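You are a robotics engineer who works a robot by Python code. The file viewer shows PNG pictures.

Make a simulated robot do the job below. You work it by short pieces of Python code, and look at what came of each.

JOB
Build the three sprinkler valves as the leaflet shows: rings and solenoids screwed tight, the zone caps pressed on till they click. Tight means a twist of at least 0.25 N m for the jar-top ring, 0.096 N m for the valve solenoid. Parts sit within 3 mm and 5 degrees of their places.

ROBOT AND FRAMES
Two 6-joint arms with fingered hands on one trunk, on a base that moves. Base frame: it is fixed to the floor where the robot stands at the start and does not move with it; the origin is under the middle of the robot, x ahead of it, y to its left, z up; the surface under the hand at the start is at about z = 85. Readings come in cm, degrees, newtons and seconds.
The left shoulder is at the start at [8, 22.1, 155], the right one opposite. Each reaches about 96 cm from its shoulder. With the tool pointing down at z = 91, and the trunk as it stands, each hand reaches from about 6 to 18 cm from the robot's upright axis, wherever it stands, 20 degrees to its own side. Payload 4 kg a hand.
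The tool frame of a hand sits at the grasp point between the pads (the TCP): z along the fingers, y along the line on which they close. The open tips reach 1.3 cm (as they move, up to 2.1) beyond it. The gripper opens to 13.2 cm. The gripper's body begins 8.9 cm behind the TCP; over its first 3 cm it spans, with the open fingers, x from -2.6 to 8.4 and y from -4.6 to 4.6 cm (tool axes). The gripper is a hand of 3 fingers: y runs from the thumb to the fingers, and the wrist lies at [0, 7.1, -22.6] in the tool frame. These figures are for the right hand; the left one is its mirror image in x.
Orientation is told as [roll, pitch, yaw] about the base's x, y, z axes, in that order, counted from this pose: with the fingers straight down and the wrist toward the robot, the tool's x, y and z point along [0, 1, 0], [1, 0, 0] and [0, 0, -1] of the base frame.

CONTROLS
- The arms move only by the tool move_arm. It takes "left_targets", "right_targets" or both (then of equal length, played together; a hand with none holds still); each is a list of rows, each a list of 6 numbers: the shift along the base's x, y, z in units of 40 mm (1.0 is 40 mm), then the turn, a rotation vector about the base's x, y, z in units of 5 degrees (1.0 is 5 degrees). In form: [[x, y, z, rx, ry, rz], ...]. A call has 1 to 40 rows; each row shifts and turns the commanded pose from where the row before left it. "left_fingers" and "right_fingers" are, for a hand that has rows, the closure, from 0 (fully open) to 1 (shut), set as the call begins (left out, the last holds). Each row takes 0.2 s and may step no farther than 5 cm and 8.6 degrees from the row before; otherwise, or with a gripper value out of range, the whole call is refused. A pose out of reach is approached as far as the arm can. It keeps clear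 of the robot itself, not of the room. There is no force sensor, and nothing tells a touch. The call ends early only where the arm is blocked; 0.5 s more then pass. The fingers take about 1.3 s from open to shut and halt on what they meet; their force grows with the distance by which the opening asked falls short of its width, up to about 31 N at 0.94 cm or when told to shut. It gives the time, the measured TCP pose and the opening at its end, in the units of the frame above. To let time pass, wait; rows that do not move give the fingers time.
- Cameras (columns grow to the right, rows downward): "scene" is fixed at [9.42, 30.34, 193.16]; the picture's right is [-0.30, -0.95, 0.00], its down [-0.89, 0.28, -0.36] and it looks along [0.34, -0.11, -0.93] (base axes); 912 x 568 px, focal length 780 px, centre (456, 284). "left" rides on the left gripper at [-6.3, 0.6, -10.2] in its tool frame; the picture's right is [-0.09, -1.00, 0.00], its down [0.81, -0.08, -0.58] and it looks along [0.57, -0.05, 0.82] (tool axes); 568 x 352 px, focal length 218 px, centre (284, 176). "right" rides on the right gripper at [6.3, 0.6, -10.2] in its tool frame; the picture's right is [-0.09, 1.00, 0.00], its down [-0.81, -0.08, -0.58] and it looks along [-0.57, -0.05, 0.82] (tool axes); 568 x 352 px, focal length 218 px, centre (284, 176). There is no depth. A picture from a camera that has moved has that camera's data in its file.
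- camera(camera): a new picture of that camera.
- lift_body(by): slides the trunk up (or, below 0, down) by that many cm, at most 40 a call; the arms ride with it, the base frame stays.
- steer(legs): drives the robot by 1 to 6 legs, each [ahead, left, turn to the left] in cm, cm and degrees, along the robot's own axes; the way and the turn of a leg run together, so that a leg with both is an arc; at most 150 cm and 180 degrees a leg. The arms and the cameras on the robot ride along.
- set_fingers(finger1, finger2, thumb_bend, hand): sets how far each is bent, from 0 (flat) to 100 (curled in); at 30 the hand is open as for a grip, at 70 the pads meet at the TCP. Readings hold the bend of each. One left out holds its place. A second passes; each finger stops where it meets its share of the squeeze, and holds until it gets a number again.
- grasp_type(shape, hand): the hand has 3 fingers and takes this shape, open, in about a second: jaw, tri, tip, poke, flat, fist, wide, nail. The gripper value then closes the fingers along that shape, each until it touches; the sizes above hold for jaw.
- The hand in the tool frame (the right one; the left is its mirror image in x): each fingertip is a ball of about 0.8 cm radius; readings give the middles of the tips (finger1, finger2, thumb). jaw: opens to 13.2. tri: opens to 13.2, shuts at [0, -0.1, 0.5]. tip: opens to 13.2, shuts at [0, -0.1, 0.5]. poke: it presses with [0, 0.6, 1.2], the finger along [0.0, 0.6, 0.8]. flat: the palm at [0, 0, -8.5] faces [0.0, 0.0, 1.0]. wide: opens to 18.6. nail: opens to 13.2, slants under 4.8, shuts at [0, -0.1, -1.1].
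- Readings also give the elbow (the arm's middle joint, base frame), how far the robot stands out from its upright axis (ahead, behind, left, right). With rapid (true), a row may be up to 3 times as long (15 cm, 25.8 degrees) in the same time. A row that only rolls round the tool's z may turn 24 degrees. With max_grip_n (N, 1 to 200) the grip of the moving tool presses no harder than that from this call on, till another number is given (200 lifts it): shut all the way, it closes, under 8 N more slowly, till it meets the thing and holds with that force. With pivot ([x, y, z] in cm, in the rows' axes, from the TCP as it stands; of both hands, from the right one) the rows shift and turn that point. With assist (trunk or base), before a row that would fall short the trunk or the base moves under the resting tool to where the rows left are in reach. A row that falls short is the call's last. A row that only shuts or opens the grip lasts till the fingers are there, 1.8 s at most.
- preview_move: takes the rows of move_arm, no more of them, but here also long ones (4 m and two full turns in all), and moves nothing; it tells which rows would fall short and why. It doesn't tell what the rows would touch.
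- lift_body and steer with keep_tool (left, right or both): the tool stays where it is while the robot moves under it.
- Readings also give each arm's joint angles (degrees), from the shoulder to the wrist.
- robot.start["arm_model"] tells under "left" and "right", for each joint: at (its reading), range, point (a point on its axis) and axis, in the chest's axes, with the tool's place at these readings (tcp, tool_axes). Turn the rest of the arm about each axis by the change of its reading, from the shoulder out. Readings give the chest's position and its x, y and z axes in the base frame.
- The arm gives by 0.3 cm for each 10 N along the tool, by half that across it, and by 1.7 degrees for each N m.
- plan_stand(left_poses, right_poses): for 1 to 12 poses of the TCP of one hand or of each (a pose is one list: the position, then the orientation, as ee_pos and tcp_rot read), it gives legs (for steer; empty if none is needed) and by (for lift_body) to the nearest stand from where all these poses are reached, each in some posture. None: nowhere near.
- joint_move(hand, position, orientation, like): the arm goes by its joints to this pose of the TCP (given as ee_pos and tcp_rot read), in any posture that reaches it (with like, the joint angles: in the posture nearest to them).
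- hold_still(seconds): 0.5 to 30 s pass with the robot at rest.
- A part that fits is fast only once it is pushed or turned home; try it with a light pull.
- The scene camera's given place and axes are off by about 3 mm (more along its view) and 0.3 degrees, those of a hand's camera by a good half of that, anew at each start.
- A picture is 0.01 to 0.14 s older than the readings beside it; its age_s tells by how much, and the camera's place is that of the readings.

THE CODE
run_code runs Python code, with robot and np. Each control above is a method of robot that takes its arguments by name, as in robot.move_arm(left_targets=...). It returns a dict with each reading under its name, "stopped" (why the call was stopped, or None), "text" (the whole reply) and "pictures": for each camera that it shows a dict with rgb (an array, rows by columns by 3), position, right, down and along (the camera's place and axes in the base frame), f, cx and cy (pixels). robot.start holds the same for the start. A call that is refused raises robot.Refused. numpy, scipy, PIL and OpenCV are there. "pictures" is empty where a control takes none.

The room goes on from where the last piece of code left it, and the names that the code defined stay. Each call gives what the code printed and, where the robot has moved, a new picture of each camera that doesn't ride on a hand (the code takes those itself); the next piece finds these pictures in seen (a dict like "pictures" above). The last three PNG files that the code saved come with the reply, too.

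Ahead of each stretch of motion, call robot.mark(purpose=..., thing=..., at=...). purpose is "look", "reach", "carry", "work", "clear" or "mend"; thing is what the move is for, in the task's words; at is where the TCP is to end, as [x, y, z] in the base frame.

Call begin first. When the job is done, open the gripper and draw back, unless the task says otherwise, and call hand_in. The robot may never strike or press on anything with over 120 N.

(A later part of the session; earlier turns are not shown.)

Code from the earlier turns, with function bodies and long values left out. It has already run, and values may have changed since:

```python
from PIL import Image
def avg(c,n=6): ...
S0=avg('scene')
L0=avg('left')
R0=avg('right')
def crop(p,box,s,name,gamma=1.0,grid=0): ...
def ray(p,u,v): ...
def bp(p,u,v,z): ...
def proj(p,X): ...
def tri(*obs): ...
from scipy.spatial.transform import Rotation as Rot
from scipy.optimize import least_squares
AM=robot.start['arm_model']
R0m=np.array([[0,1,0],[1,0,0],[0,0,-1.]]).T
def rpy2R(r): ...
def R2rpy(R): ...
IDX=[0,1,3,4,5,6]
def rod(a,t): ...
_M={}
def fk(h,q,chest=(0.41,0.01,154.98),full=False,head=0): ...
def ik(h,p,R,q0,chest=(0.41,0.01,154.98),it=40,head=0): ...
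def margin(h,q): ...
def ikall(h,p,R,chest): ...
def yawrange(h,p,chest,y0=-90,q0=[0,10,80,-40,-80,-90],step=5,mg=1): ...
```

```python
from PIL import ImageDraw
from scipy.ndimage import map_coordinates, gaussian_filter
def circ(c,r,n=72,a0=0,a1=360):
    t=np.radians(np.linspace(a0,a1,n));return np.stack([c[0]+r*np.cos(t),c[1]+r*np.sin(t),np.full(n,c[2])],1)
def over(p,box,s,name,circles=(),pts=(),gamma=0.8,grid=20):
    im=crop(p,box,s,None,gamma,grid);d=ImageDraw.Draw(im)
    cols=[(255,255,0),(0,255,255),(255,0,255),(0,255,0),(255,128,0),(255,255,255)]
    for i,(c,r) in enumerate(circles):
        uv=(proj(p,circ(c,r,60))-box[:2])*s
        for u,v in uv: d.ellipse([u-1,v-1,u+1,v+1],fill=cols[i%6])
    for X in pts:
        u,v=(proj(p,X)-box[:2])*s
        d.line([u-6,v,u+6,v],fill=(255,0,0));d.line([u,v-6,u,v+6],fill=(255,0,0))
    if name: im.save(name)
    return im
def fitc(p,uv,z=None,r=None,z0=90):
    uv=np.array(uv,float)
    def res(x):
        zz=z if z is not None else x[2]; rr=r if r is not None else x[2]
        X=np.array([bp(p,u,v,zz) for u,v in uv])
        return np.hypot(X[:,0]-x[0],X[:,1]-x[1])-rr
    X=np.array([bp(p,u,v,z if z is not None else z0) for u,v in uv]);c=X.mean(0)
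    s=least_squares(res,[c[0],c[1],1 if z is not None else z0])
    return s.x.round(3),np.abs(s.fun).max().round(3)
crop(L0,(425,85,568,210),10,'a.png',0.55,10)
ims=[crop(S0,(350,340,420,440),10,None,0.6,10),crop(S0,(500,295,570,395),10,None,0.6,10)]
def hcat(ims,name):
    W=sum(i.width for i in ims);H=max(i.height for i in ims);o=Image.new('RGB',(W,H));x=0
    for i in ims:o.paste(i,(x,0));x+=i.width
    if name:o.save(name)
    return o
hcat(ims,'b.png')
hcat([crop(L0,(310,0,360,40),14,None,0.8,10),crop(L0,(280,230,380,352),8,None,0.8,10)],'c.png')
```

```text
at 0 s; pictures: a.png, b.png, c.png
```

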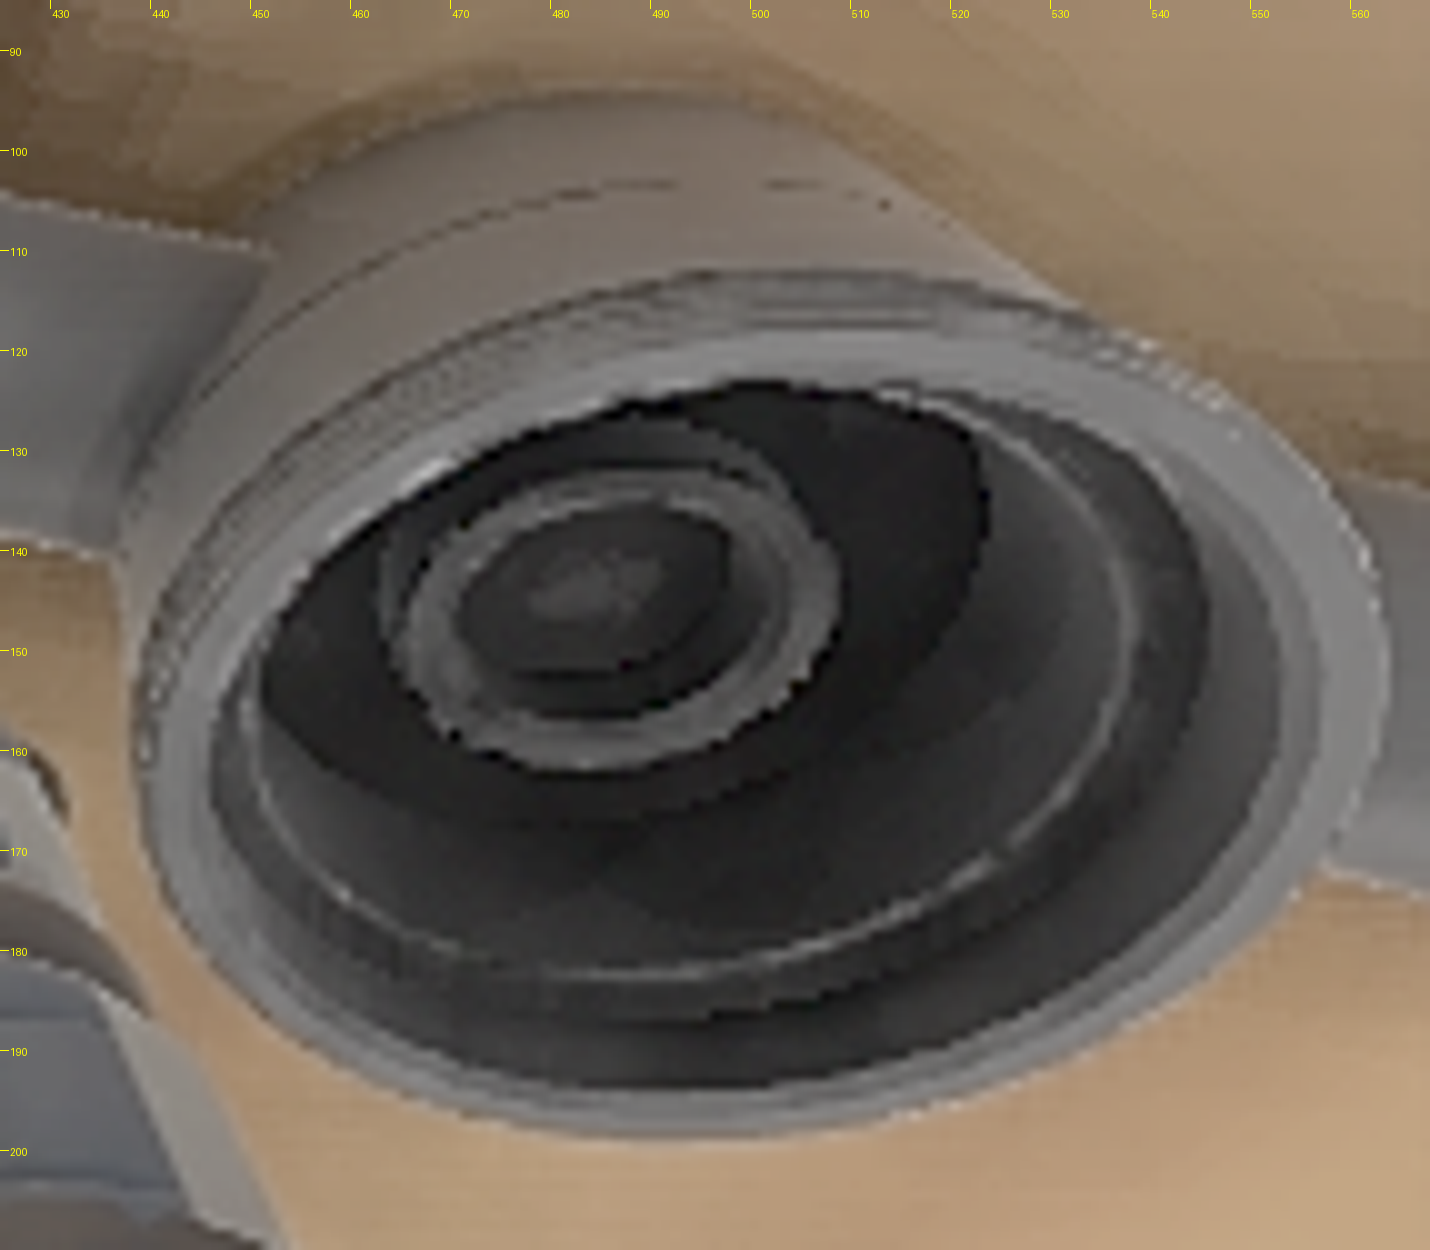

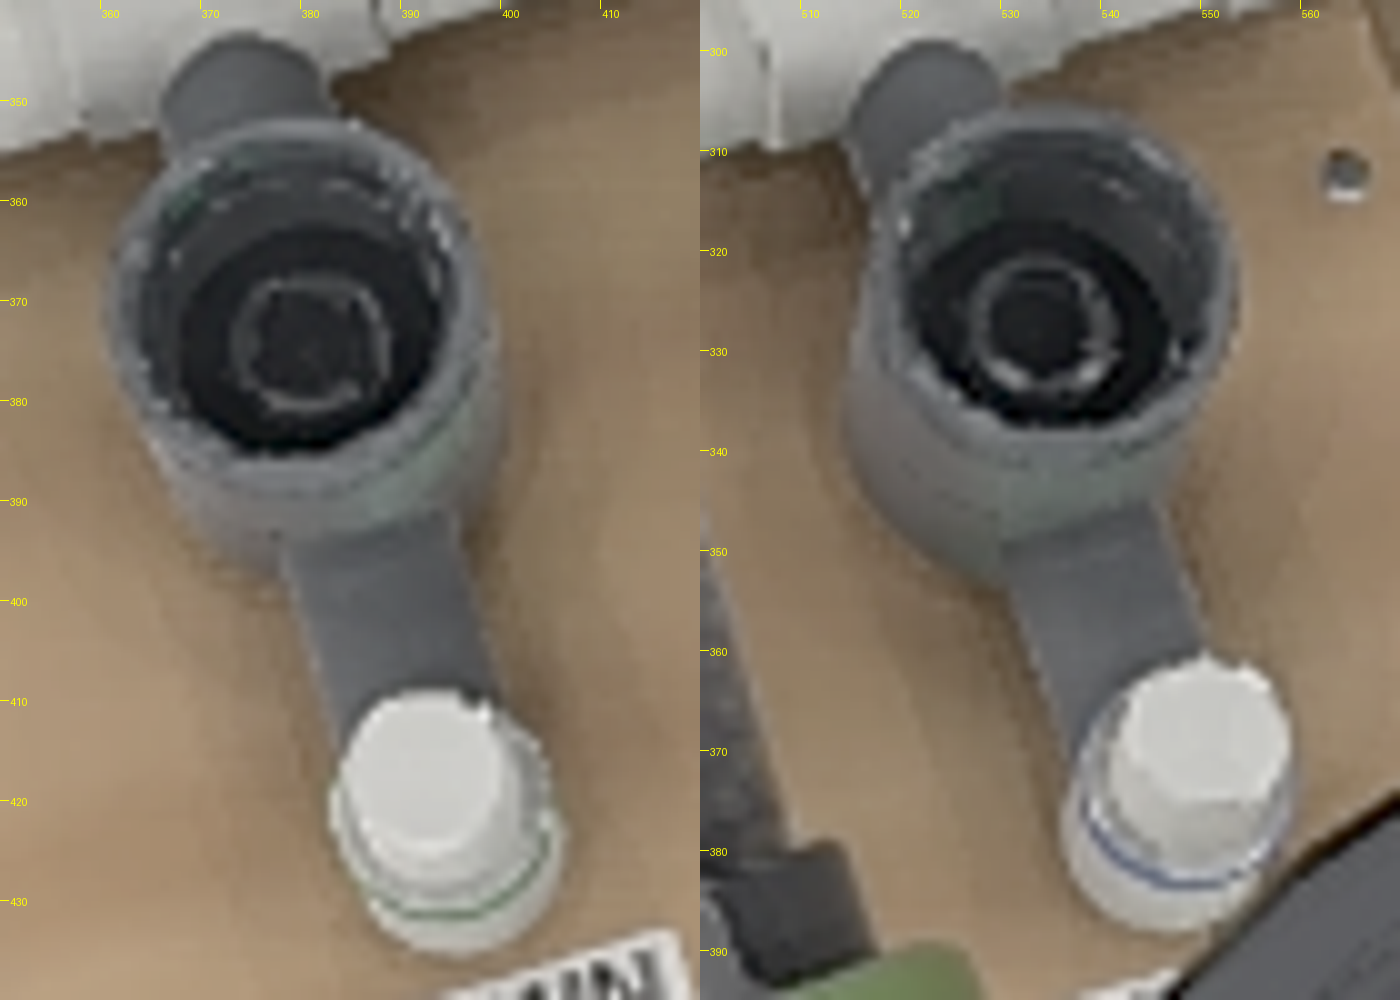

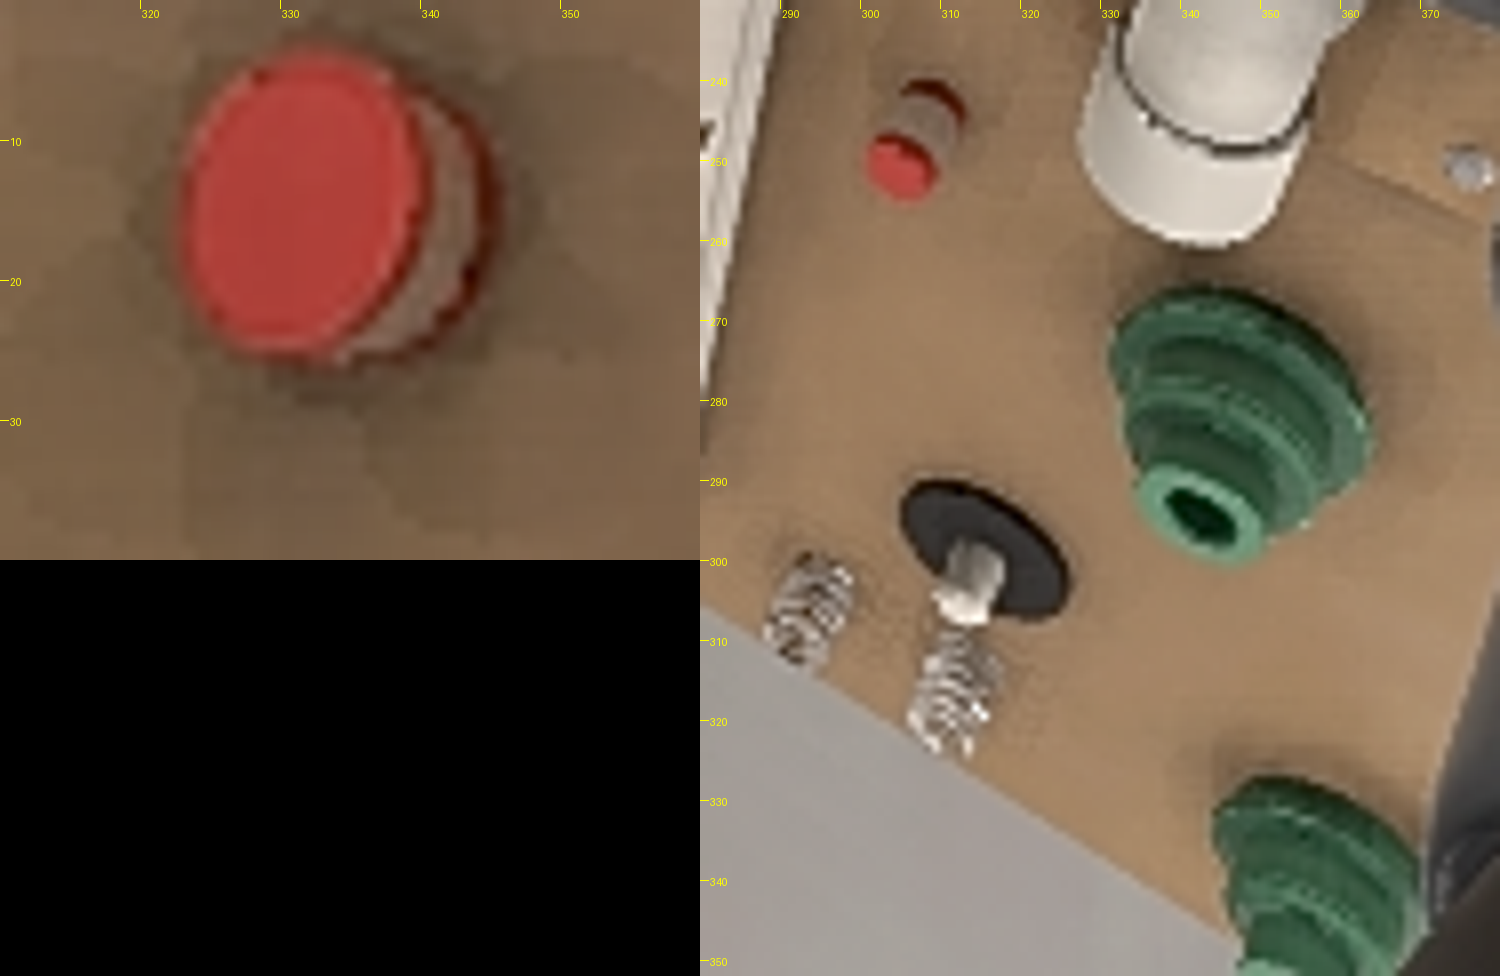

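```python
def px(pts,box,s): return np.array(pts,float)/s+box[:2]
B=(425,85)
rim=px([(138,760),(190,920),(330,1050),(500,1120),(700,1138),(950,1105),(1150,1020),(1320,870),(1388,680),(1350,540),(1200,410),(1000,340),(830,330),(600,375),(400,460),(220,600)],B,10)
rimin=px([(210,770),(260,920),(420,1040),(680,1090),(950,1040),(1150,930),(1282,730),(1240,560),(1120,440),(950,390),(760,380),(500,440),(300,590)],B,10)
ledge=px([(245,720),(290,850),(450,950),(650,975),(900,910),(1070,790),(1130,620),(1080,490),(950,405)],B,10)
ledgeo=px([(500,1005),(680,1020),(950,950),(1130,810),(1208,620),(1160,480)],B,10)
floor=px([(265,700),(400,800),(560,830),(800,770),(940,650),(990,520),(960,420)],B,10)
wello=px([(405,640),(450,730),(580,772),(740,735),(838,610),(800,520),(660,470),(510,510)],B,10)
welli=px([(455,630),(500,700),(590,720),(720,680),(785,595),(750,525),(650,505),(530,540)],B,10)
wellb=px([(520,675),(620,672),(710,615),(730,550)],B,10)
for z in (91,91.5,92,92.5):
    a=bp(S0,378.8,370.3,z);b=bp(S0,536,323,z)
    print(z,fitc(L0,rim,z=z),a,b,(a+b)/2, np.linalg.norm(bp(S0,397.3,370.3,z)-a))
print('spigot',tri((S0,392.3,417.2),(L0,500,302)))
print('screw',tri((S0,339.5,380),(L0,376,251)))
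print('bonnet top',tri((S0,273.3,384.8),(L0,342.4,294.3)), 'base',tri((S0,277.3,389),(L0,347.5,279.5)))
print('dia top',tri((S0,196.5,387),(L0,312.6,305.5)),'base',tri((S0,200,389),(L0,315.6,298.7)))
print('fil top',tri((S0,285,335),(L0,305,251.3)),'base',tri((S0,287,338),(L0,308.8,244)))
print('spring top',tri((S0,160,401.3),(L0,310,321)))
```

```text
91 (array([37.22, 21.67,  2.77]), np.float64(0.115)) [38.32 32.22 91.  ] [38.34  9.78 91.  ] [38.33 21.   91.  ] 2.4904261941143213
91.5 (array([37.41, 21.5 ,  2.69]), np.float64(0.112)) [38.18 32.21 91.5 ] [38.2   9.88 91.5 ] [38.19 21.05 91.5 ] 2.478237342342028
92 (array([37.61, 21.32,  2.61]), np.float64(0.108)) [38.04 32.2  92.  ] [38.06  9.98 92.  ] [38.05 21.09 92.  ] 2.4660484905697433
92.5 (array([37.8 , 21.15,  2.53]), np.float64(0.105)) [37.9  32.19 92.5 ] [37.92 10.08 92.5 ] [37.91 21.14 92.5 ] 2.4538596387974523
spigot (array([31.47, 32.14, 91.7 ]), [0.05, 0.05])
screw (array([39.9 , 37.93, 86.56]), [0.04, 0.04])
bonnet top (array([41.39, 46.59, 88.67]), [0.08, 0.08]) base (array([41.38, 46.58, 86.1 ]), [0.04, 0.04])
dia top (array([44.78, 57.09, 87.  ]), [0.09, 0.09]) base (array([44.77, 57.01, 85.65]), [0.07, 0.07])
fil top (array([48.43, 43.66, 87.19]), [0.08, 0.08]) base (array([48.47, 43.68, 85.61]), [0.08, 0.08])
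spring top (array([44.23, 62.18, 87.31]), [0.13, 0.13])
at 0 s; pictures: none, as the robot has not moved
```

```python
def fitzr(p,uv,c,z0=90,r0=1.5):
    def res(x):
        X=np.array([bp(p,u,v,x[0]) for u,v in uv]);return np.hypot(X[:,0]-c[0],X[:,1]-c[1])-x[1]
    s=least_squares(res,[z0,r0]);return s.x.round(2),np.abs(s.fun).max().round(3)
c=(37.85,21.11)
cs=[]
for n,uv in dict(rim=rim,rimin=rimin,ledge=ledge,ledgeo=ledgeo,floor=floor,wello=wello,welli=welli,wellb=wellb).items():
    f=fitzr(L0,uv,c);print(n,f);cs.append(((c[0],c[1],f[0][0]),f[0][1]))
over(L0,(425,85,568,210),10,'a.png',cs,gamma=0.55)
ft=px([(178,220),(205,310),(280,352),(370,310),(425,190),(400,95),(320,50),(220,105)],(310,0),14)
print(fitc(L0,ft,z=87.2))
```

```text
rim (array([92.62,  2.51]), np.float64(0.101))
rimin (array([92.48,  2.22]), np.float64(0.034))
ledge (array([91.47,  1.97]), np.float64(0.024))
ledgeo (array([91.65,  2.2 ]), np.float64(0.024))
floor (array([89.55,  1.87]), np.float64(0.022))
wello (array([90.41,  1.03]), np.float64(0.015))
welli (array([90.24,  0.76]), np.float64(0.066))
wellb (array([89.61,  0.7 ]), np.float64(0.024))
(array([50.89, 14.87,  0.7 ]), np.float64(0.021))
at 0 s; pictures: a.png
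```

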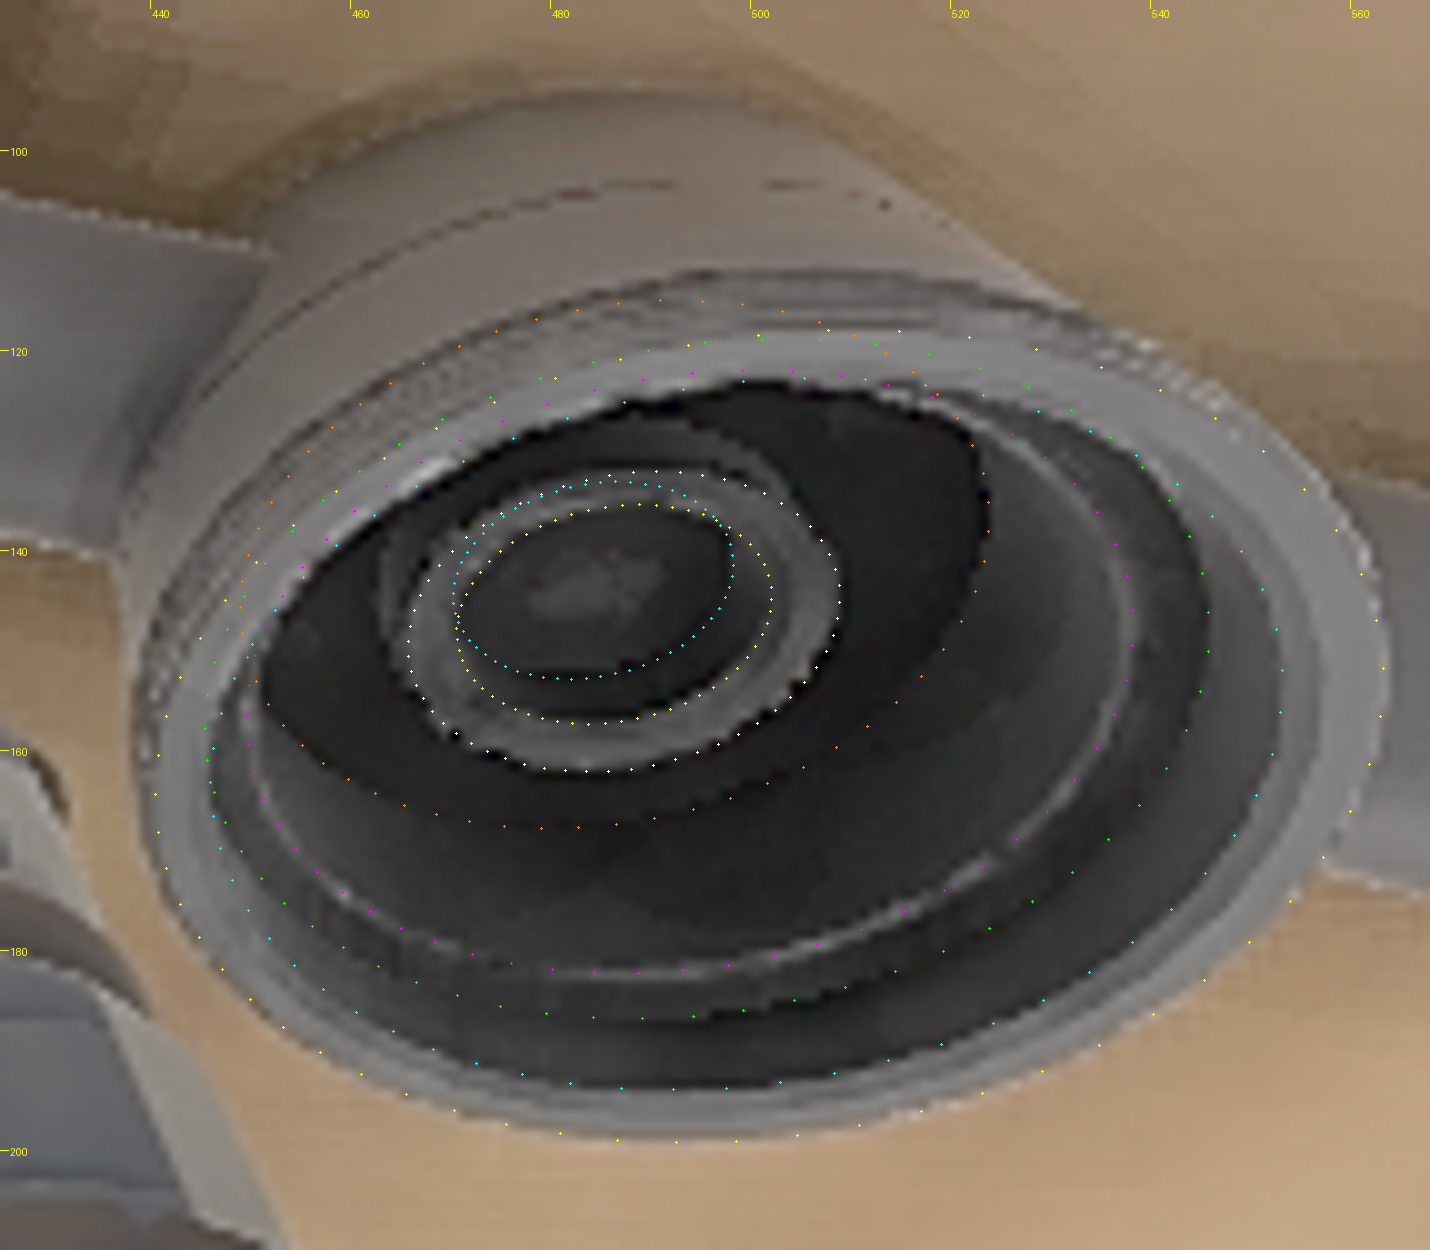

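```python
def bpy(p,u,v,y):
    o,d=ray(p,u,v); return o+d*(y-o[1])/d[1]
print('leaf TL',bpy(S0,70,168,60.8),'BR',bp(L0,321,65.5,85.4),'TR',bpy(S0,411,88,bp(L0,321,65.5,85.4)[1]))
ST={'r':robot.start}
LOG=[]
def upd(r):
    ST['r']=r; LOG.append({k:v for k,v in r.items() if k not in('pictures','text')}); return r
def pose(h='left'):
    r=ST['r'];return np.array(r[h+'_ee_pos'],float),rpy2R(r[h+'_tcp_rot'])
def qnow(h='left'): return np.array(ST['r'][h+'_joint angles'],float)[IDX]
def chest(): return np.array(ST['r']['chest position'],float)
def show(h='left'):
    r=ST['r'];print('t',r['time_s'],'stop',r['stopped'],'pos',r[h+'_ee_pos'],'rot',r[h+'_tcp_rot'],'w',r[h+'_gripper_width'],'\n  tips',r[h+'_fingertips'],'bend',r[h+'_bend'],'\n  q',r[h+'_joint angles'],'chest',r['chest position'])
def toR(o):
    o=np.asarray(o,float)
    if o.ndim==0: return rpy2R([0,0,float(o)])
    return o if o.ndim==2 else rpy2R(o)
def dense(wps,h='left',start=None,blend=2.0):
    p,R=start if start is not None else pose(h)
    Ps=[p];Rs=[R]
    for w in wps:
        p2=np.array(w[0],float);R2=toR(w[1]) if w[1] is not None else R
        rv=Rot.from_matrix(R2@R.T).as_rotvec()
        L=max(np.linalg.norm(p2-p),np.degrees(np.linalg.norm(rv))*0.55)
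        n=max(2,int(np.ceil(L/0.1)))
        for t in np.linspace(0,1,n+1)[1:]:
            Ps.append(p+(p2-p)*t);Rs.append(Rot.from_rotvec(rv*t).as_matrix()@R)
        p,R=p2,R2
    Ps=np.array(Ps)
    if blend and len(wps)>1:
        k=int(blend/0.1);Q=Ps.copy();N=len(Ps)
        for i in range(N):
            m=min(k,i,N-1-i);Q[i]=Ps[i-m:i+m+1].mean(0)
        Ps=Q
    return Ps,Rs
def sample(Ps,Rs,v=4.0,w=7.5,vend=None,acc=1.3):
    # v cm/row, w deg/row; ramps at both ends
    dp=np.linalg.norm(np.diff(Ps,axis=0),axis=1)
    RR=Rot.from_matrix(np.array(Rs));da=np.degrees((RR[1:]*RR[:-1].inv()).magnitude())
    ds=np.maximum(np.maximum(dp,da*v/w),1e-6);s=np.r_[0,np.cumsum(ds)];L=s[-1]
    sm=(s[1:]+s[:-1])/2
    ve=vend if vend else 0.5
    vel=np.minimum(v,np.minimum(np.sqrt(0.7**2+2*acc*sm),np.sqrt(ve**2+2*acc*0.6*(L-sm))))
    T=np.r_[0,np.cumsum(ds/vel)];n=max(1,int(np.ceil(T[-1])))
    idx=np.interp(np.linspace(0,T[-1],n+1),T,np.arange(len(T)))
    oP=[];oR=[]
    for f in idx:
        i=min(int(f),len(Ps)-2);t=f-i
        oP.append(Ps[i]*(1-t)+Ps[i+1]*t)
        oR.append(Rot.from_rotvec(Rot.from_matrix(Rs[i+1]@Rs[i].T).as_rotvec()*t).as_matrix()@Rs[i])
    return np.array(oP),oR
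def torows(Ps,Rs):
    return [list(map(float,np.r_[(Ps[i+1]-Ps[i])/4,np.degrees(Rot.from_matrix(Rs[i+1]@Rs[i].T).as_rotvec())/5])) for i in range(len(Ps)-1)]
def check(Ps,Rs,h='left',q=None,ch=None,verbose=False):
    q=qnow(h) if q is None else q;ch=chest() if ch is None else ch;worst=99;we=0
    for p,R in list(zip(Ps,Rs))[1:]:
        q,e=ik(h,p,R,q,ch);worst=min(worst,margin(h,q));we=max(we,e)
        if verbose:print(p,R2rpy(R),q.round(),round(e,2))
    return round(worst,1),round(we,2),q.round()
def jpath(p2,o2,h='left',q0=None,n=40):
    q1=qnow(h);q2,e=ik(h,np.array(p2,float),toR(o2),q1 if q0 is None else q0,chest());assert e<0.05,e
    p0,Ra=pose(h);pa,Rb=fk(h,q1,chest());Ps=[];Rs=[]
    for t in np.linspace(0,1,n):
        p,R=fk(h,q1+(q2-q1)*t,chest())
        Ps.append(p+(p0-pa)*(1-t));Rs.append(Rot.from_rotvec(Rot.from_matrix(Ra@Rb.T).as_rotvec()*(1-t)).as_matrix()@R)
    return np.array(Ps),Rs
def play(Ps,Rs,h='left',f=None,grip=None,extra=0,**kw):
    rows=torows(Ps,Rs)+[[0.]*6]*extra
    while rows:
        a={h+'_targets':rows[:40]};rows=rows[40:]
        if f is not None:a[h+'_fingers']=float(f)
        if grip is not None:a['max_grip_n']=grip
        r=upd(robot.move_arm(**a,**kw))
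        if r['stopped']: print('STOPPED',r['stopped']);break
    return r
def go(wps,h='left',f=None,grip=None,v=4.0,w=7.5,vend=None,blend=2.0,dry=False,extra=0,force=False,start=None,**kw):
    Ps,Rs=sample(*dense(wps,h,start,blend),v=v,w=w,vend=vend)
    c=check(Ps,Rs,h,verbose=dry)
    if dry or (c[1]>0.1 and not force):
        print('check',c,len(Ps)-1,'rows');print(robot.preview_move(**{h+'_targets':torows(Ps,Rs)[:40]})['text'])
        if not dry: raise RuntimeError('not reachable')
        return
    return play(Ps,Rs,h,f,grip,extra,**kw)
Ps,Rs=sample(*jpath([49,14.9,96],-110,q0=[0,0,90,-30,-80,-100]))
print(check(Ps,Rs,verbose=True))
print(robot.preview_move(left_targets=torows(Ps,Rs))['text'])
```

```text
leaf TL [ 68.12  60.8  110.44] BR [51.65 18.81 85.4 ] TR [ 64.72  18.81 113.56]
[48.67 21.68 98.6 ] [  0.67 -29.03  -3.21] [  -1.   -3.  107.   -1. -115.   -3.] 0.0
[49.13 21.07 98.46] [  1.92 -29.43  -8.9 ] [  -2.   -3.  106.   -3. -114.   -7.] 0.0
[49.66 20.22 98.27] [  3.76 -29.56 -16.86] [  -3.   -2.  105.   -6. -112.  -14.] 0.0
[50.07 19.37 98.05] [  5.66 -29.19 -25.05] [  -4.   -2.  104.   -9. -111.  -20.] 0.0
[50.36 18.54 97.81] [  7.44 -28.31 -33.15] [  -6.   -1.  103.  -11. -110.  -26.] 0.0
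[50.53 17.76 97.57] [  8.98 -26.96 -41.07] [  -7.   -1.  102.  -14. -108.  -33.] 0.0
[50.61 17.05 97.31] [ 10.19 -25.19 -48.76] [  -8.   -0.  101.  -17. -107.  -39.] 0.0
[50.59 16.41 97.04] [ 11.01 -23.05 -56.2 ] [  -9.    0.  100.  -19. -106.  -45.] 0.0
[50.49 15.86 96.79] [ 11.39 -20.6  -63.38] [ -11.    1.  100.  -22. -104.  -52.] 0.0
[50.34 15.41 96.54] [ 11.3  -17.92 -70.3 ] [ -12.    1.   99.  -24. -103.  -58.] 0.0
[50.14 15.07 96.32] [ 10.73 -15.07 -77.01] [ -13.    2.   98.  -27. -102.  -64.] 0.0
[49.91 14.82 96.13] [  9.68 -12.12 -83.54] [ -14.    2.   97.  -30. -101.  -70.] 0.0
[49.67 14.69 95.99] [  8.15  -9.14 -89.92] [-16.   3.  96. -32. -99. -76.] 0.0
[49.44 14.65 95.91] [  6.17  -6.21 -96.11] [-17.   3.  95. -35. -98. -82.] 0.0
[49.25 14.7  95.9 ] [   4.12   -3.79 -101.35] [-18.   4.  94. -37. -97. -87.] 0.0
[49.13 14.77 95.92] [   2.32   -1.99 -105.36] [-19.   4.  94. -38. -96. -91.] 0.0
[49.05 14.84 95.96] [   0.99   -0.81 -108.08] [-19.   4.  93. -39. -96. -93.] 0.0
[49.  14.9 96. ] [   0.   -0. -110.] [-20.   4.  93. -40. -96. -95.] 0.01
(np.float64(0.4), np.float64(0.01), array([-20.,   4.,  93., -40., -96., -95.]))
every row is in reach
left fingertips at the last pose, as now bent (base frame): [[45.2, 8.4, 95.6], [47.4, 7.6, 95.6], [51.4, 22.0, 95.7]]
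at 0 s; pictures: scene
```

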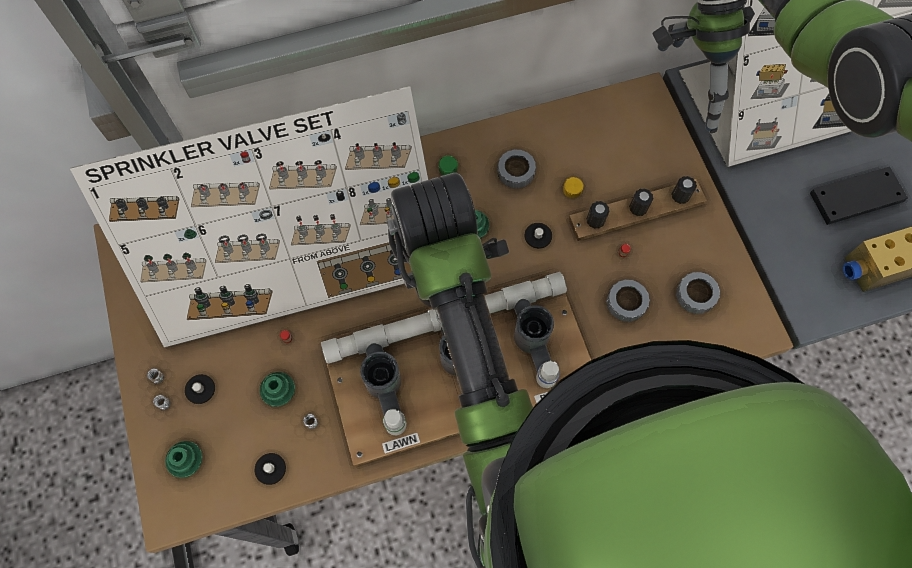

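```python
robot.mark(purpose='reach',thing='filter screen',at=[50.9,14.9,86.5])
upd(robot.grasp_type(shape='nail',hand='left'));show()
Ps,Rs=sample(*jpath([50.6,14.9,94],-105,q0=[0,0,90,-30,-80,-100]))
play(Ps,Rs,f=0.75);show()
def cam(c='left',n=3):
    p=avg(c,n)
    if c!='scene':
        p['tcp'],p['R']=pose(c);p['tips']=np.array(ST['r'][c+'_fingertips'])
    return p
L1=cam();crop(L1,(0,0,568,352),2.6,'a.png',0.8,20)
```

```text
t 0.9 stop None pos [48.39, 22.06, 98.71] rot [0.0, -28.7, 0.0] w 13.22 
  tips [[-1.17, 7.39, 0.61], [1.16, 7.45, 0.47], [-0.03, -7.43, 0.39]] bend [30.0, 30.0, 30.0] 
  q [0.1, -3.8, 0.0, 108.0, 0.0, -115.3, -0.1] chest [0.41, 0.01, 154.98]
t 5.1 stop None pos [50.49, 14.95, 94.08] rot [-0.1, -0.1, -105.0] w 3.28 
  tips [[-1.25, 2.36, -1.15], [1.23, 2.4, -1.06], [0.02, -2.58, -1.26]] bend [65.0, 65.0, 48.0] 
  q [-19.1, 6.9, 0.0, 86.9, -40.1, -95.4, -89.1] chest [0.46, -0.04, 154.98]
at 5 s; pictures: scene, a.png
```

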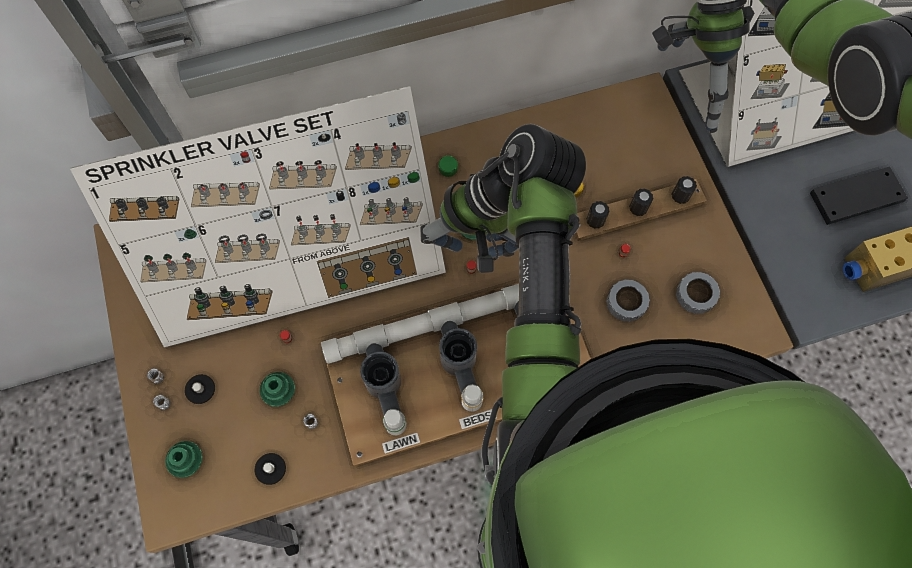

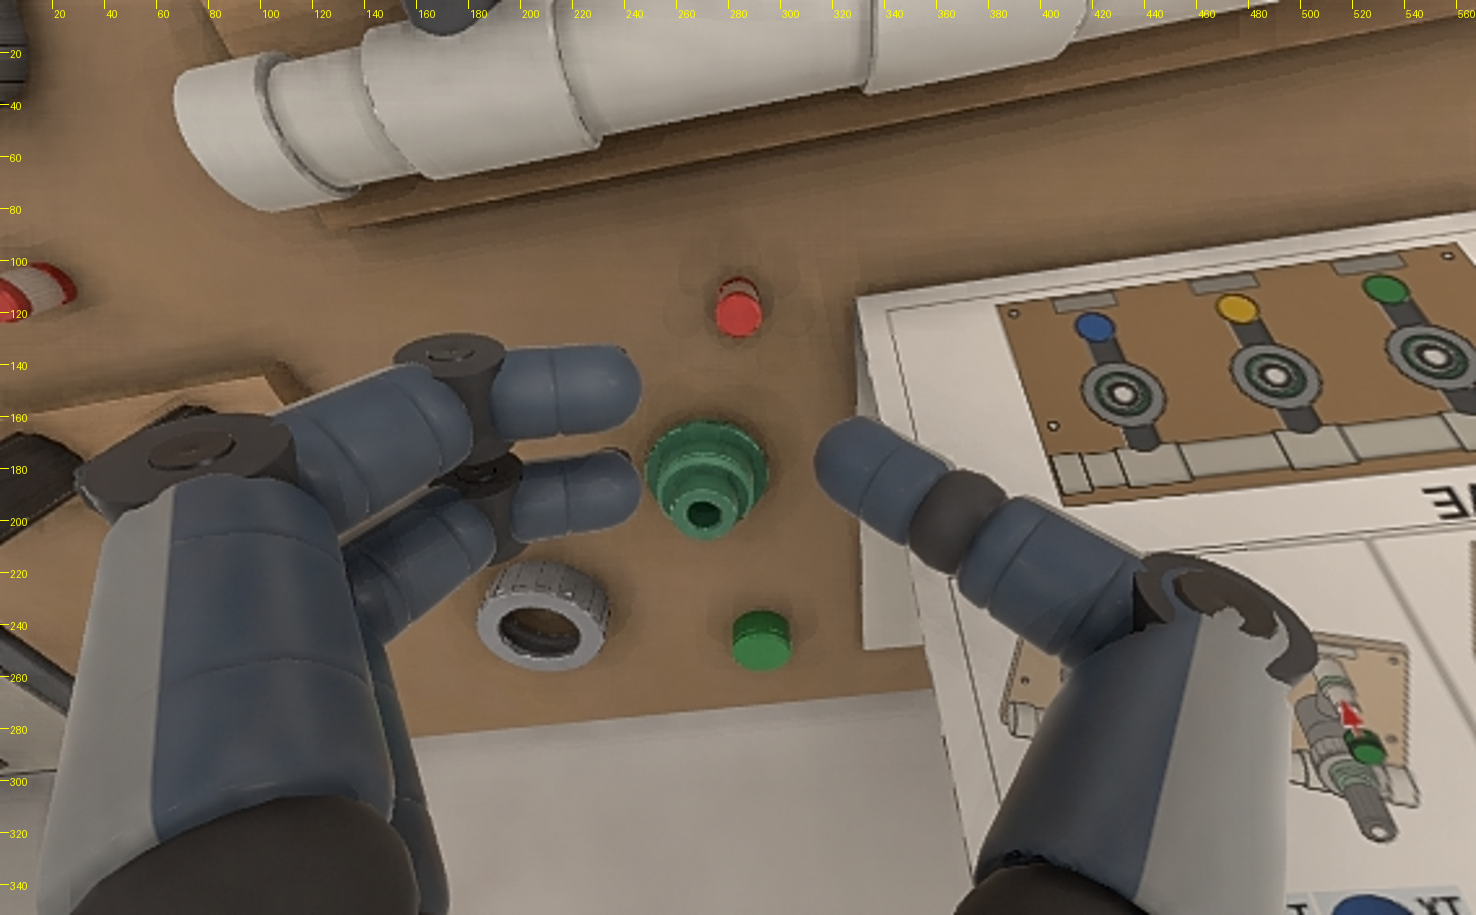

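```python
def toolcam(p):
    R=p['R'];t=p['tcp'];q=dict(p)
    q['position']=R.T@(p['position']-t)
    for k in('right','down','along'):q[k]=R.T@p[k]
    return q
def bpx(p,u,v,x):
    o,d=ray(p,u,v); return o+d*(x-o[0])/d[0]
T1=toolcam(L1);print({k:T1[k] for k in('position','right','down','along')})
for X in L1['tips']:print(proj(T1,X))
print('distal',bpx(T1,175,136.5,-2.1),'mid',bpx(T1,73,172,-2.3))
L0['tcp']=np.array(robot.start['left_ee_pos']);L0['R']=rpy2R(robot.start['left_tcp_rot']);T0=toolcam(L0)
print('open distal',bpx(T0,110,127,-2.1),'mid',bpx(T0,78,172,-2.3))
S1=cam('scene')
im=crop(T1,(130,90,400,240),5.5,None,0.7,20);d=ImageDraw.Draw(im)
for X in L1['tips']:
    uv=proj(T1,X);r=0.8*T1['f']/((X-T1['position'])@T1['along']);u,v=(uv-[130,90])*5.5;r*=5.5
    d.ellipse([u-r,v-r,u+r,v+r],outline=(255,255,0))
im.save('a.png')
crop(S1,(400,100,620,420),4,'b.png',0.8,20)
```

```text
{'position': array([ -6.37,   0.79, -10.14]), 'right': array([-0.09, -1.  , -0.  ]), 'down': array([ 0.81, -0.08, -0.58]), 'along': array([ 0.57, -0.06,  0.82])}
[240.15 151.56]
[240.67 191.21]
[337.83 182.46]
distal [-2.1   4.91 -1.83] mid [-2.3   6.49 -4.96]
open distal [-2.1   7.2  -1.87] mid [-2.3   5.85 -5.29]
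at 5 s; pictures: a.png, b.png
```

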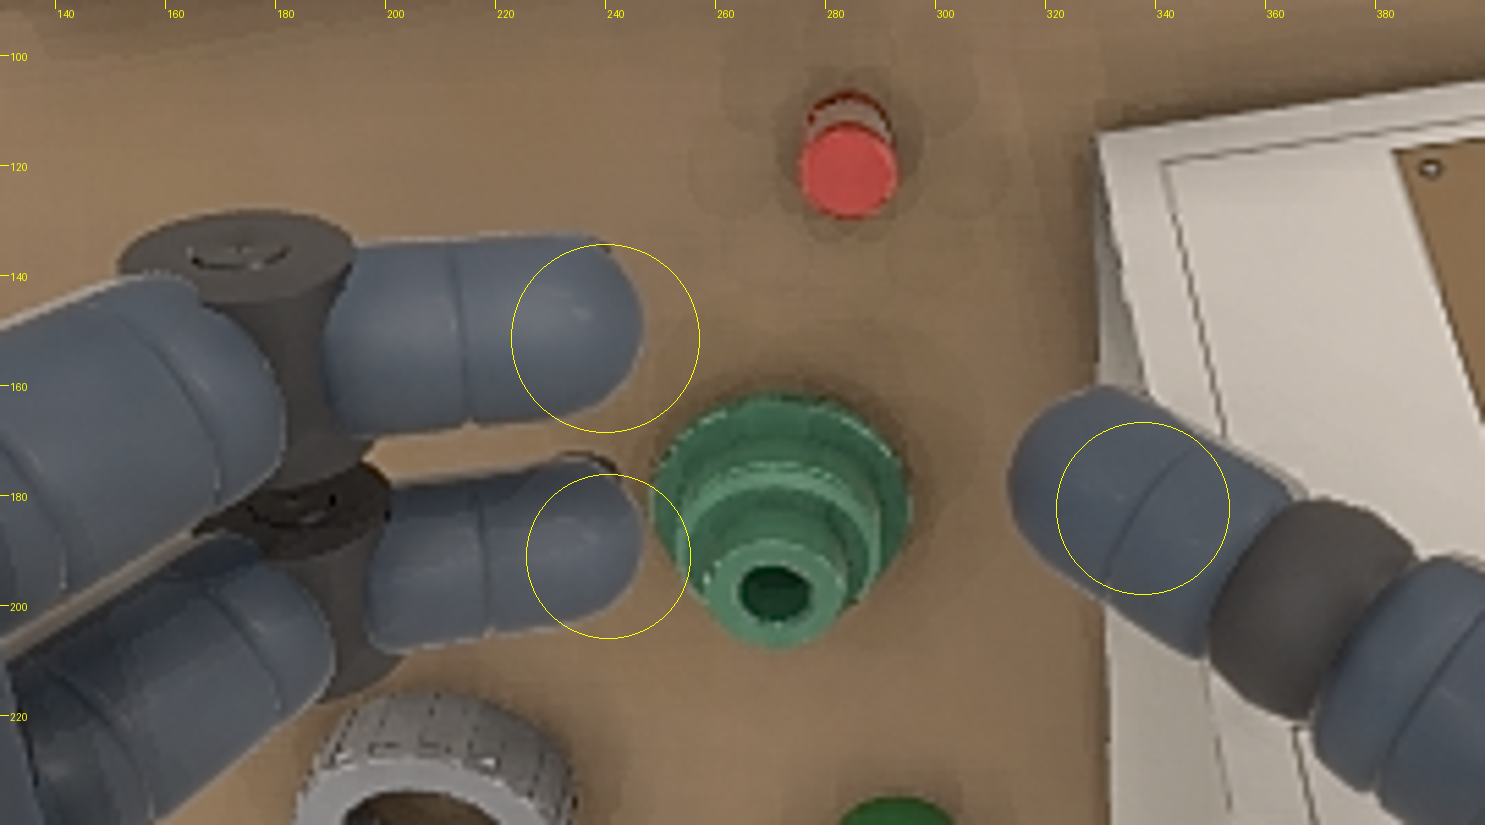

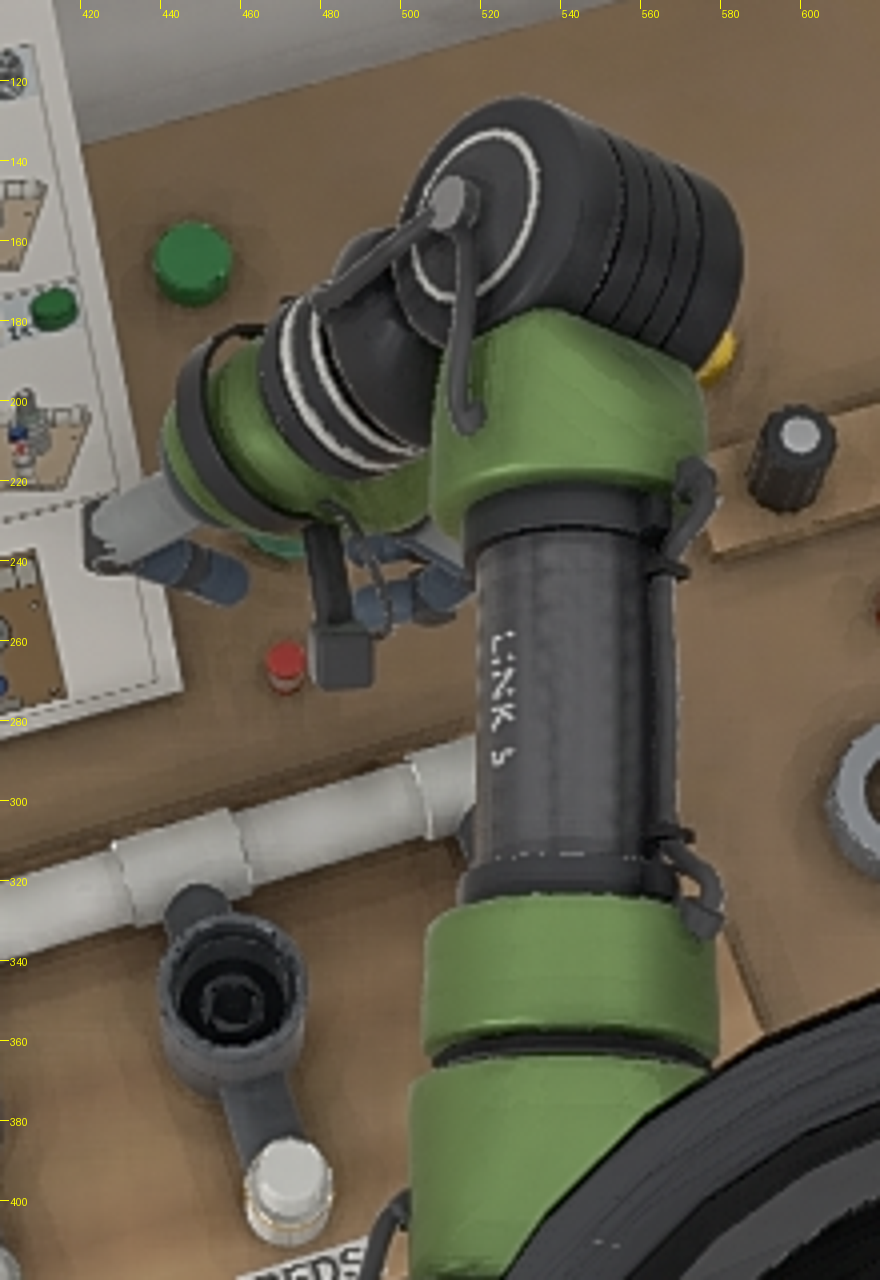

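```python
r=robot.camera(camera='left');print(r['text']);print(r.keys())
p=r['pictures']['left'];print(repr(p['position']),p['right'],p['down'],p['along'])
np.set_printoptions(precision=4);print(L0['position'],L0['right'],L0['down'],L0['along']);print(T0['position'],T0['right'],T0['down'],T0['along']);print(T1['position'],T1['right'],T1['down'],T1['along']);np.set_printoptions(precision=2)
def tipover(T,tips,box,s,name=None):
    im=crop(T,box,s,None,0.7,20);d=ImageDraw.Draw(im)
    for X in tips:
        a=np.array(X)-T['position'];D=np.linalg.norm(a);a/=D
        e1=np.cross(a,[0,0,1.]);e1/=np.linalg.norm(e1);e2=np.cross(a,e1);s_=0.8/D
        for t in np.linspace(0,2*np.pi,50):
            u,v=(proj(T,T['position']+a*np.sqrt(1-s_**2)+s_*(e1*np.cos(t)+e2*np.sin(t)))-box[:2])*s
            d.ellipse([u-1,v-1,u+1,v+1],fill=(255,255,0))
    if name: im.save(name)
    return im
tp=np.array(robot.start['left_fingertips'])
hcat([tipover(T0,tp,(95,95,185,195),8),tipover(T0,tp,(380,130,460,210),8)],'a.png')
```

```text
taken
dict_keys(['stopped', 'text', 'taken', 'pictures'])
array([ 44.15,  15.85, 104.23]) [ 0.17  0.99 -0.  ] [ 0.81 -0.14  0.58] [ 0.57 -0.1  -0.82]
[ 43.77  15.78 107.95] [-0.8735 -0.0929 -0.4779] [-0.3424  0.815   0.4674] [ 0.346   0.572  -0.7437]
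[ -6.24     0.4128 -10.3537] [-0.0929 -0.9957 -0.0003] [ 0.815  -0.0759 -0.5744] [ 0.572  -0.0536  0.8185]
[ -6.3746   0.7893 -10.1375] [-0.0943 -0.9955 -0.0007] [ 0.8129 -0.0765 -0.5775] [ 0.5747 -0.055   0.8165]
at 5 s; pictures: a.png
```

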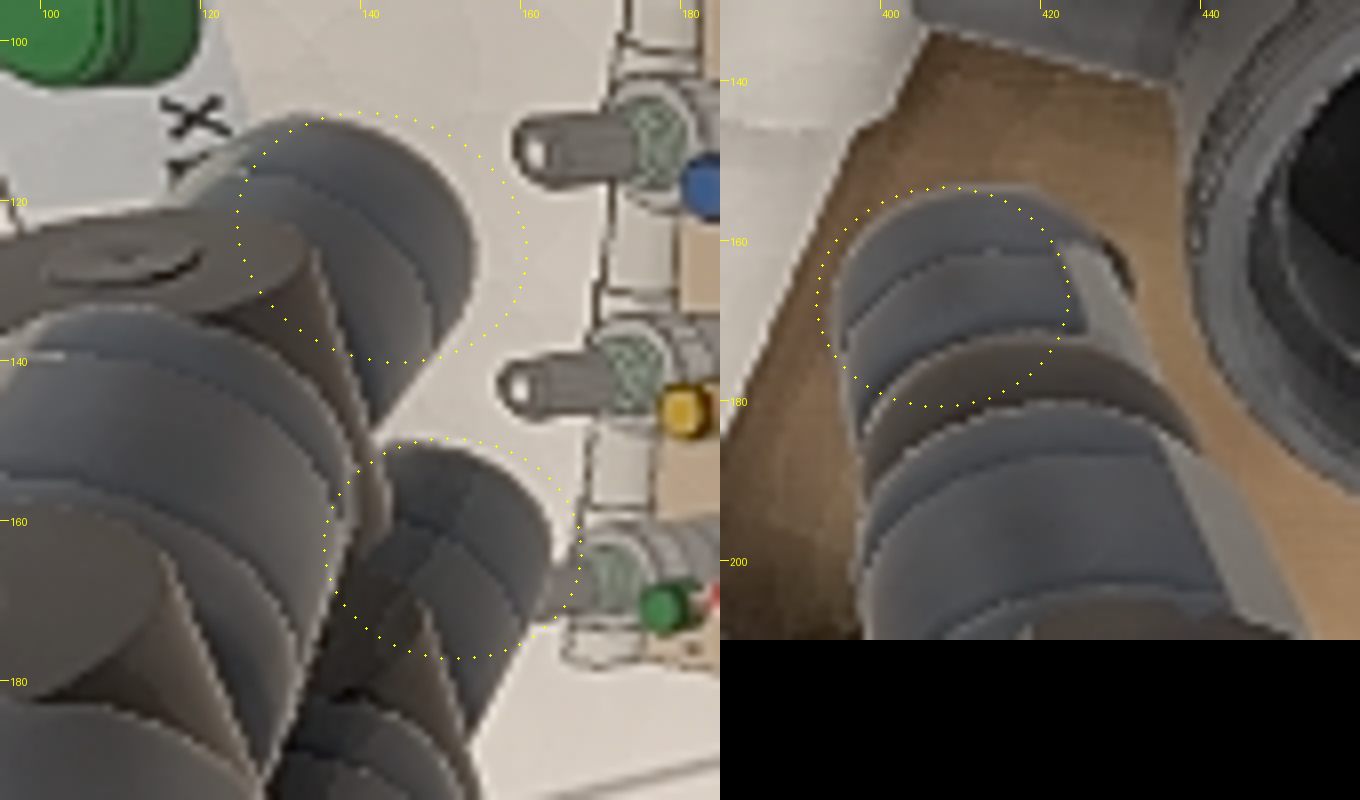

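```python
NOM=dict(right=np.array([-0.0935,-0.9956,0.]),down=np.array([0.814,-0.0764,-0.5759]),along=np.array([0.5733,-0.0538,0.8176]))
def mkT(p,pos,rv=(0,0,0)):
    q=dict(p);Rr=Rot.from_rotvec(rv).as_matrix();q['position']=np.array(pos,float)
    for k in NOM:q[k]=Rr@NOM[k]
    return q
# outline points picked on the enlarged pictures
E=[]
b=(130,90);s=5.5
E+= [(L1,L1['tips'][0],px([(600,243),(630,275),(643,320),(635,365),(600,405)],b,s)),
     (L1,L1['tips'][1],px([(615,475),(635,500),(643,535),(632,580),(600,612)],b,s)),
     (L1,L1['tips'][2],px([(1100,386),(1060,398),(1022,435),(1008,485),(1020,535),(1050,570)],b,s))]
E+= [(L0,tp[0],px([(320,117),(390,133),(450,182),(476,250),(465,305)],(95,95),8)),
     (L0,tp[1],px([(430,445),(500,468),(545,520),(552,560)],(95,95),8)),
     (L0,tp[2],px([(834-720,300),(845-720,250),(885-720,208),(950-720,186)],(380,130),8))]
def resb(x,E):
    o=[]
    for p,X,uv in E:
        T=mkT(p,x[:3])
        for u,v in uv:
            c,d=ray(T,u,v);a=X-c;o.append(np.linalg.norm(a-d*(a@d))-x[3])
    return np.array(o)
s_=least_squares(resb,[-6.3,0.6,-10.2,0.8],args=(E,));print(s_.x,s_.fun)
CAMP=s_.x[:3]
def world(p,pos=None,rv=None,tcp=None):
    T=mkT(p,CAMP if pos is None else pos,(0,0,0) if rv is None else rv);q=dict(T);R=p['R']
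    q['position']=(p['tcp'] if tcp is None else tcp)+R@T['position']
    for k in NOM:q[k]=R@T[k]
    return q
W0=world(L0);W1=world(L1)
f0=(331.6,14.4);f1=(130+848/5.5,90+170/5.5);fs=(400+286/4,100+660/4)
print('given',tri((L0,*f0),(L1,*f1),(S1,*fs)),tri((L0,*f0),(S1,*fs)),tri((L1,*f1),(S1,*fs)),tri((L0,*f0),(L1,*f1)))
print('calib',tri((W0,*f0),(W1,*f1),(S1,*fs)),tri((W0,*f0),(S1,*fs)),tri((W1,*f1),(S1,*fs)),tri((W0,*f0),(W1,*f1)))
for z in (87.0,87.2):print(z,bp(L0,*f0,z),bp(L1,*f1,z),bp(W0,*f0,z),bp(W1,*f1,z),bp(S1,*fs,z))
l0=(321.2,65.5);l1=(130+1098/5.5,90+133/5.5);ls=(400+184/4,100+691/4)
print('leaf corner',tri((L0,*l0),(L1,*l1),(S1,*ls)),tri((W0,*l0),(W1,*l1),(S1,*ls)))
```

```text
[ -6.11   0.29 -10.01   0.82] [-0.06 -0.03 -0.01  0.02  0.04  0.03  0.03  0.01 -0.01 -0.03  0.13  0.1   0.04 -0.   -0.01  0.01 -0.1  -0.08 -0.06 -0.04 -0.01 -0.04  0.02  0.06  0.06 -0.07
 -0.03 -0.    0.02]
given (array([51.87, 14.64, 84.1 ]), [0.1, 0.13, 0.04]) (array([51.69, 14.74, 84.73]), [0.03, 0.03]) (array([52.1 , 14.53, 83.41]), [0.08, 0.08]) (array([52.52, 14.54, 82.21]), [0.11, 0.11])
calib (array([50.88, 15.08, 86.99]), [0.05, 0.11, 0.09]) (array([51.03, 14.99, 86.46]), [0.04, 0.04]) (array([50.46, 15.22, 88.06]), [0.09, 0.09]) (array([51.09, 15.07, 86.51]), [0.07, 0.07])
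87.0 [50.94 14.85 87.  ] [50.66 14.75 87.  ] [50.88 15.03 87.  ] [50.95 15.16 87.  ] [50.78 15.06 87.  ]
87.2 [50.87 14.86 87.2 ] [50.58 14.76 87.2 ] [50.81 15.04 87.2 ] [50.88 15.18 87.2 ] [50.7  15.08 87.2 ]
leaf corner (array([51.61, 18.8 , 84.94]), [0.19, 0.11, 0.08]) (array([51.27, 18.9 , 86.04]), [0.09, 0.12, 0.16])
at 5 s; pictures: none, as the robot has not moved
```

```python
def at(X,yaw,off=(0,0)):
    R=toR(yaw);return np.array(X,float)-R@np.array([off[0],off[1],0])
robot.mark(purpose='reach',thing='filter screen',at=[50.9,15.3,87.3])
upd(robot.grasp_type(shape='jaw',hand='left'))
go([(at([50.85,15.1,89.6],-100,(0,0.25)),-100)],f=0.84,v=1.0,extra=1);show()
L2=cam();W2=world(L2);T2=mkT(L2,CAMP)
hcat([tipover(T2,L2['tips'],(190,90,370,250),8)],'a.png');print(toolcam(L2)['position'])
crop(L2,(0,0,568,352),2.6,'b.png',0.8,20)
```

```text
t 8.7 stop None pos [50.82, 15.33, 89.76] rot [-0.1, -0.2, -100.4] w 2.02 
  tips [[-1.17, 1.72, 0.42], [1.17, 1.81, 0.53], [0.02, -2.04, 0.41]] bend [64.0, 64.0, 63.0] 
  q [-18.4, 9.2, 0.0, 76.9, -39.5, -92.1, -81.3] chest [0.46, -0.03, 154.98]
[ -6.24   0.67 -10.32]
at 9 s; pictures: scene, a.png, b.png
```

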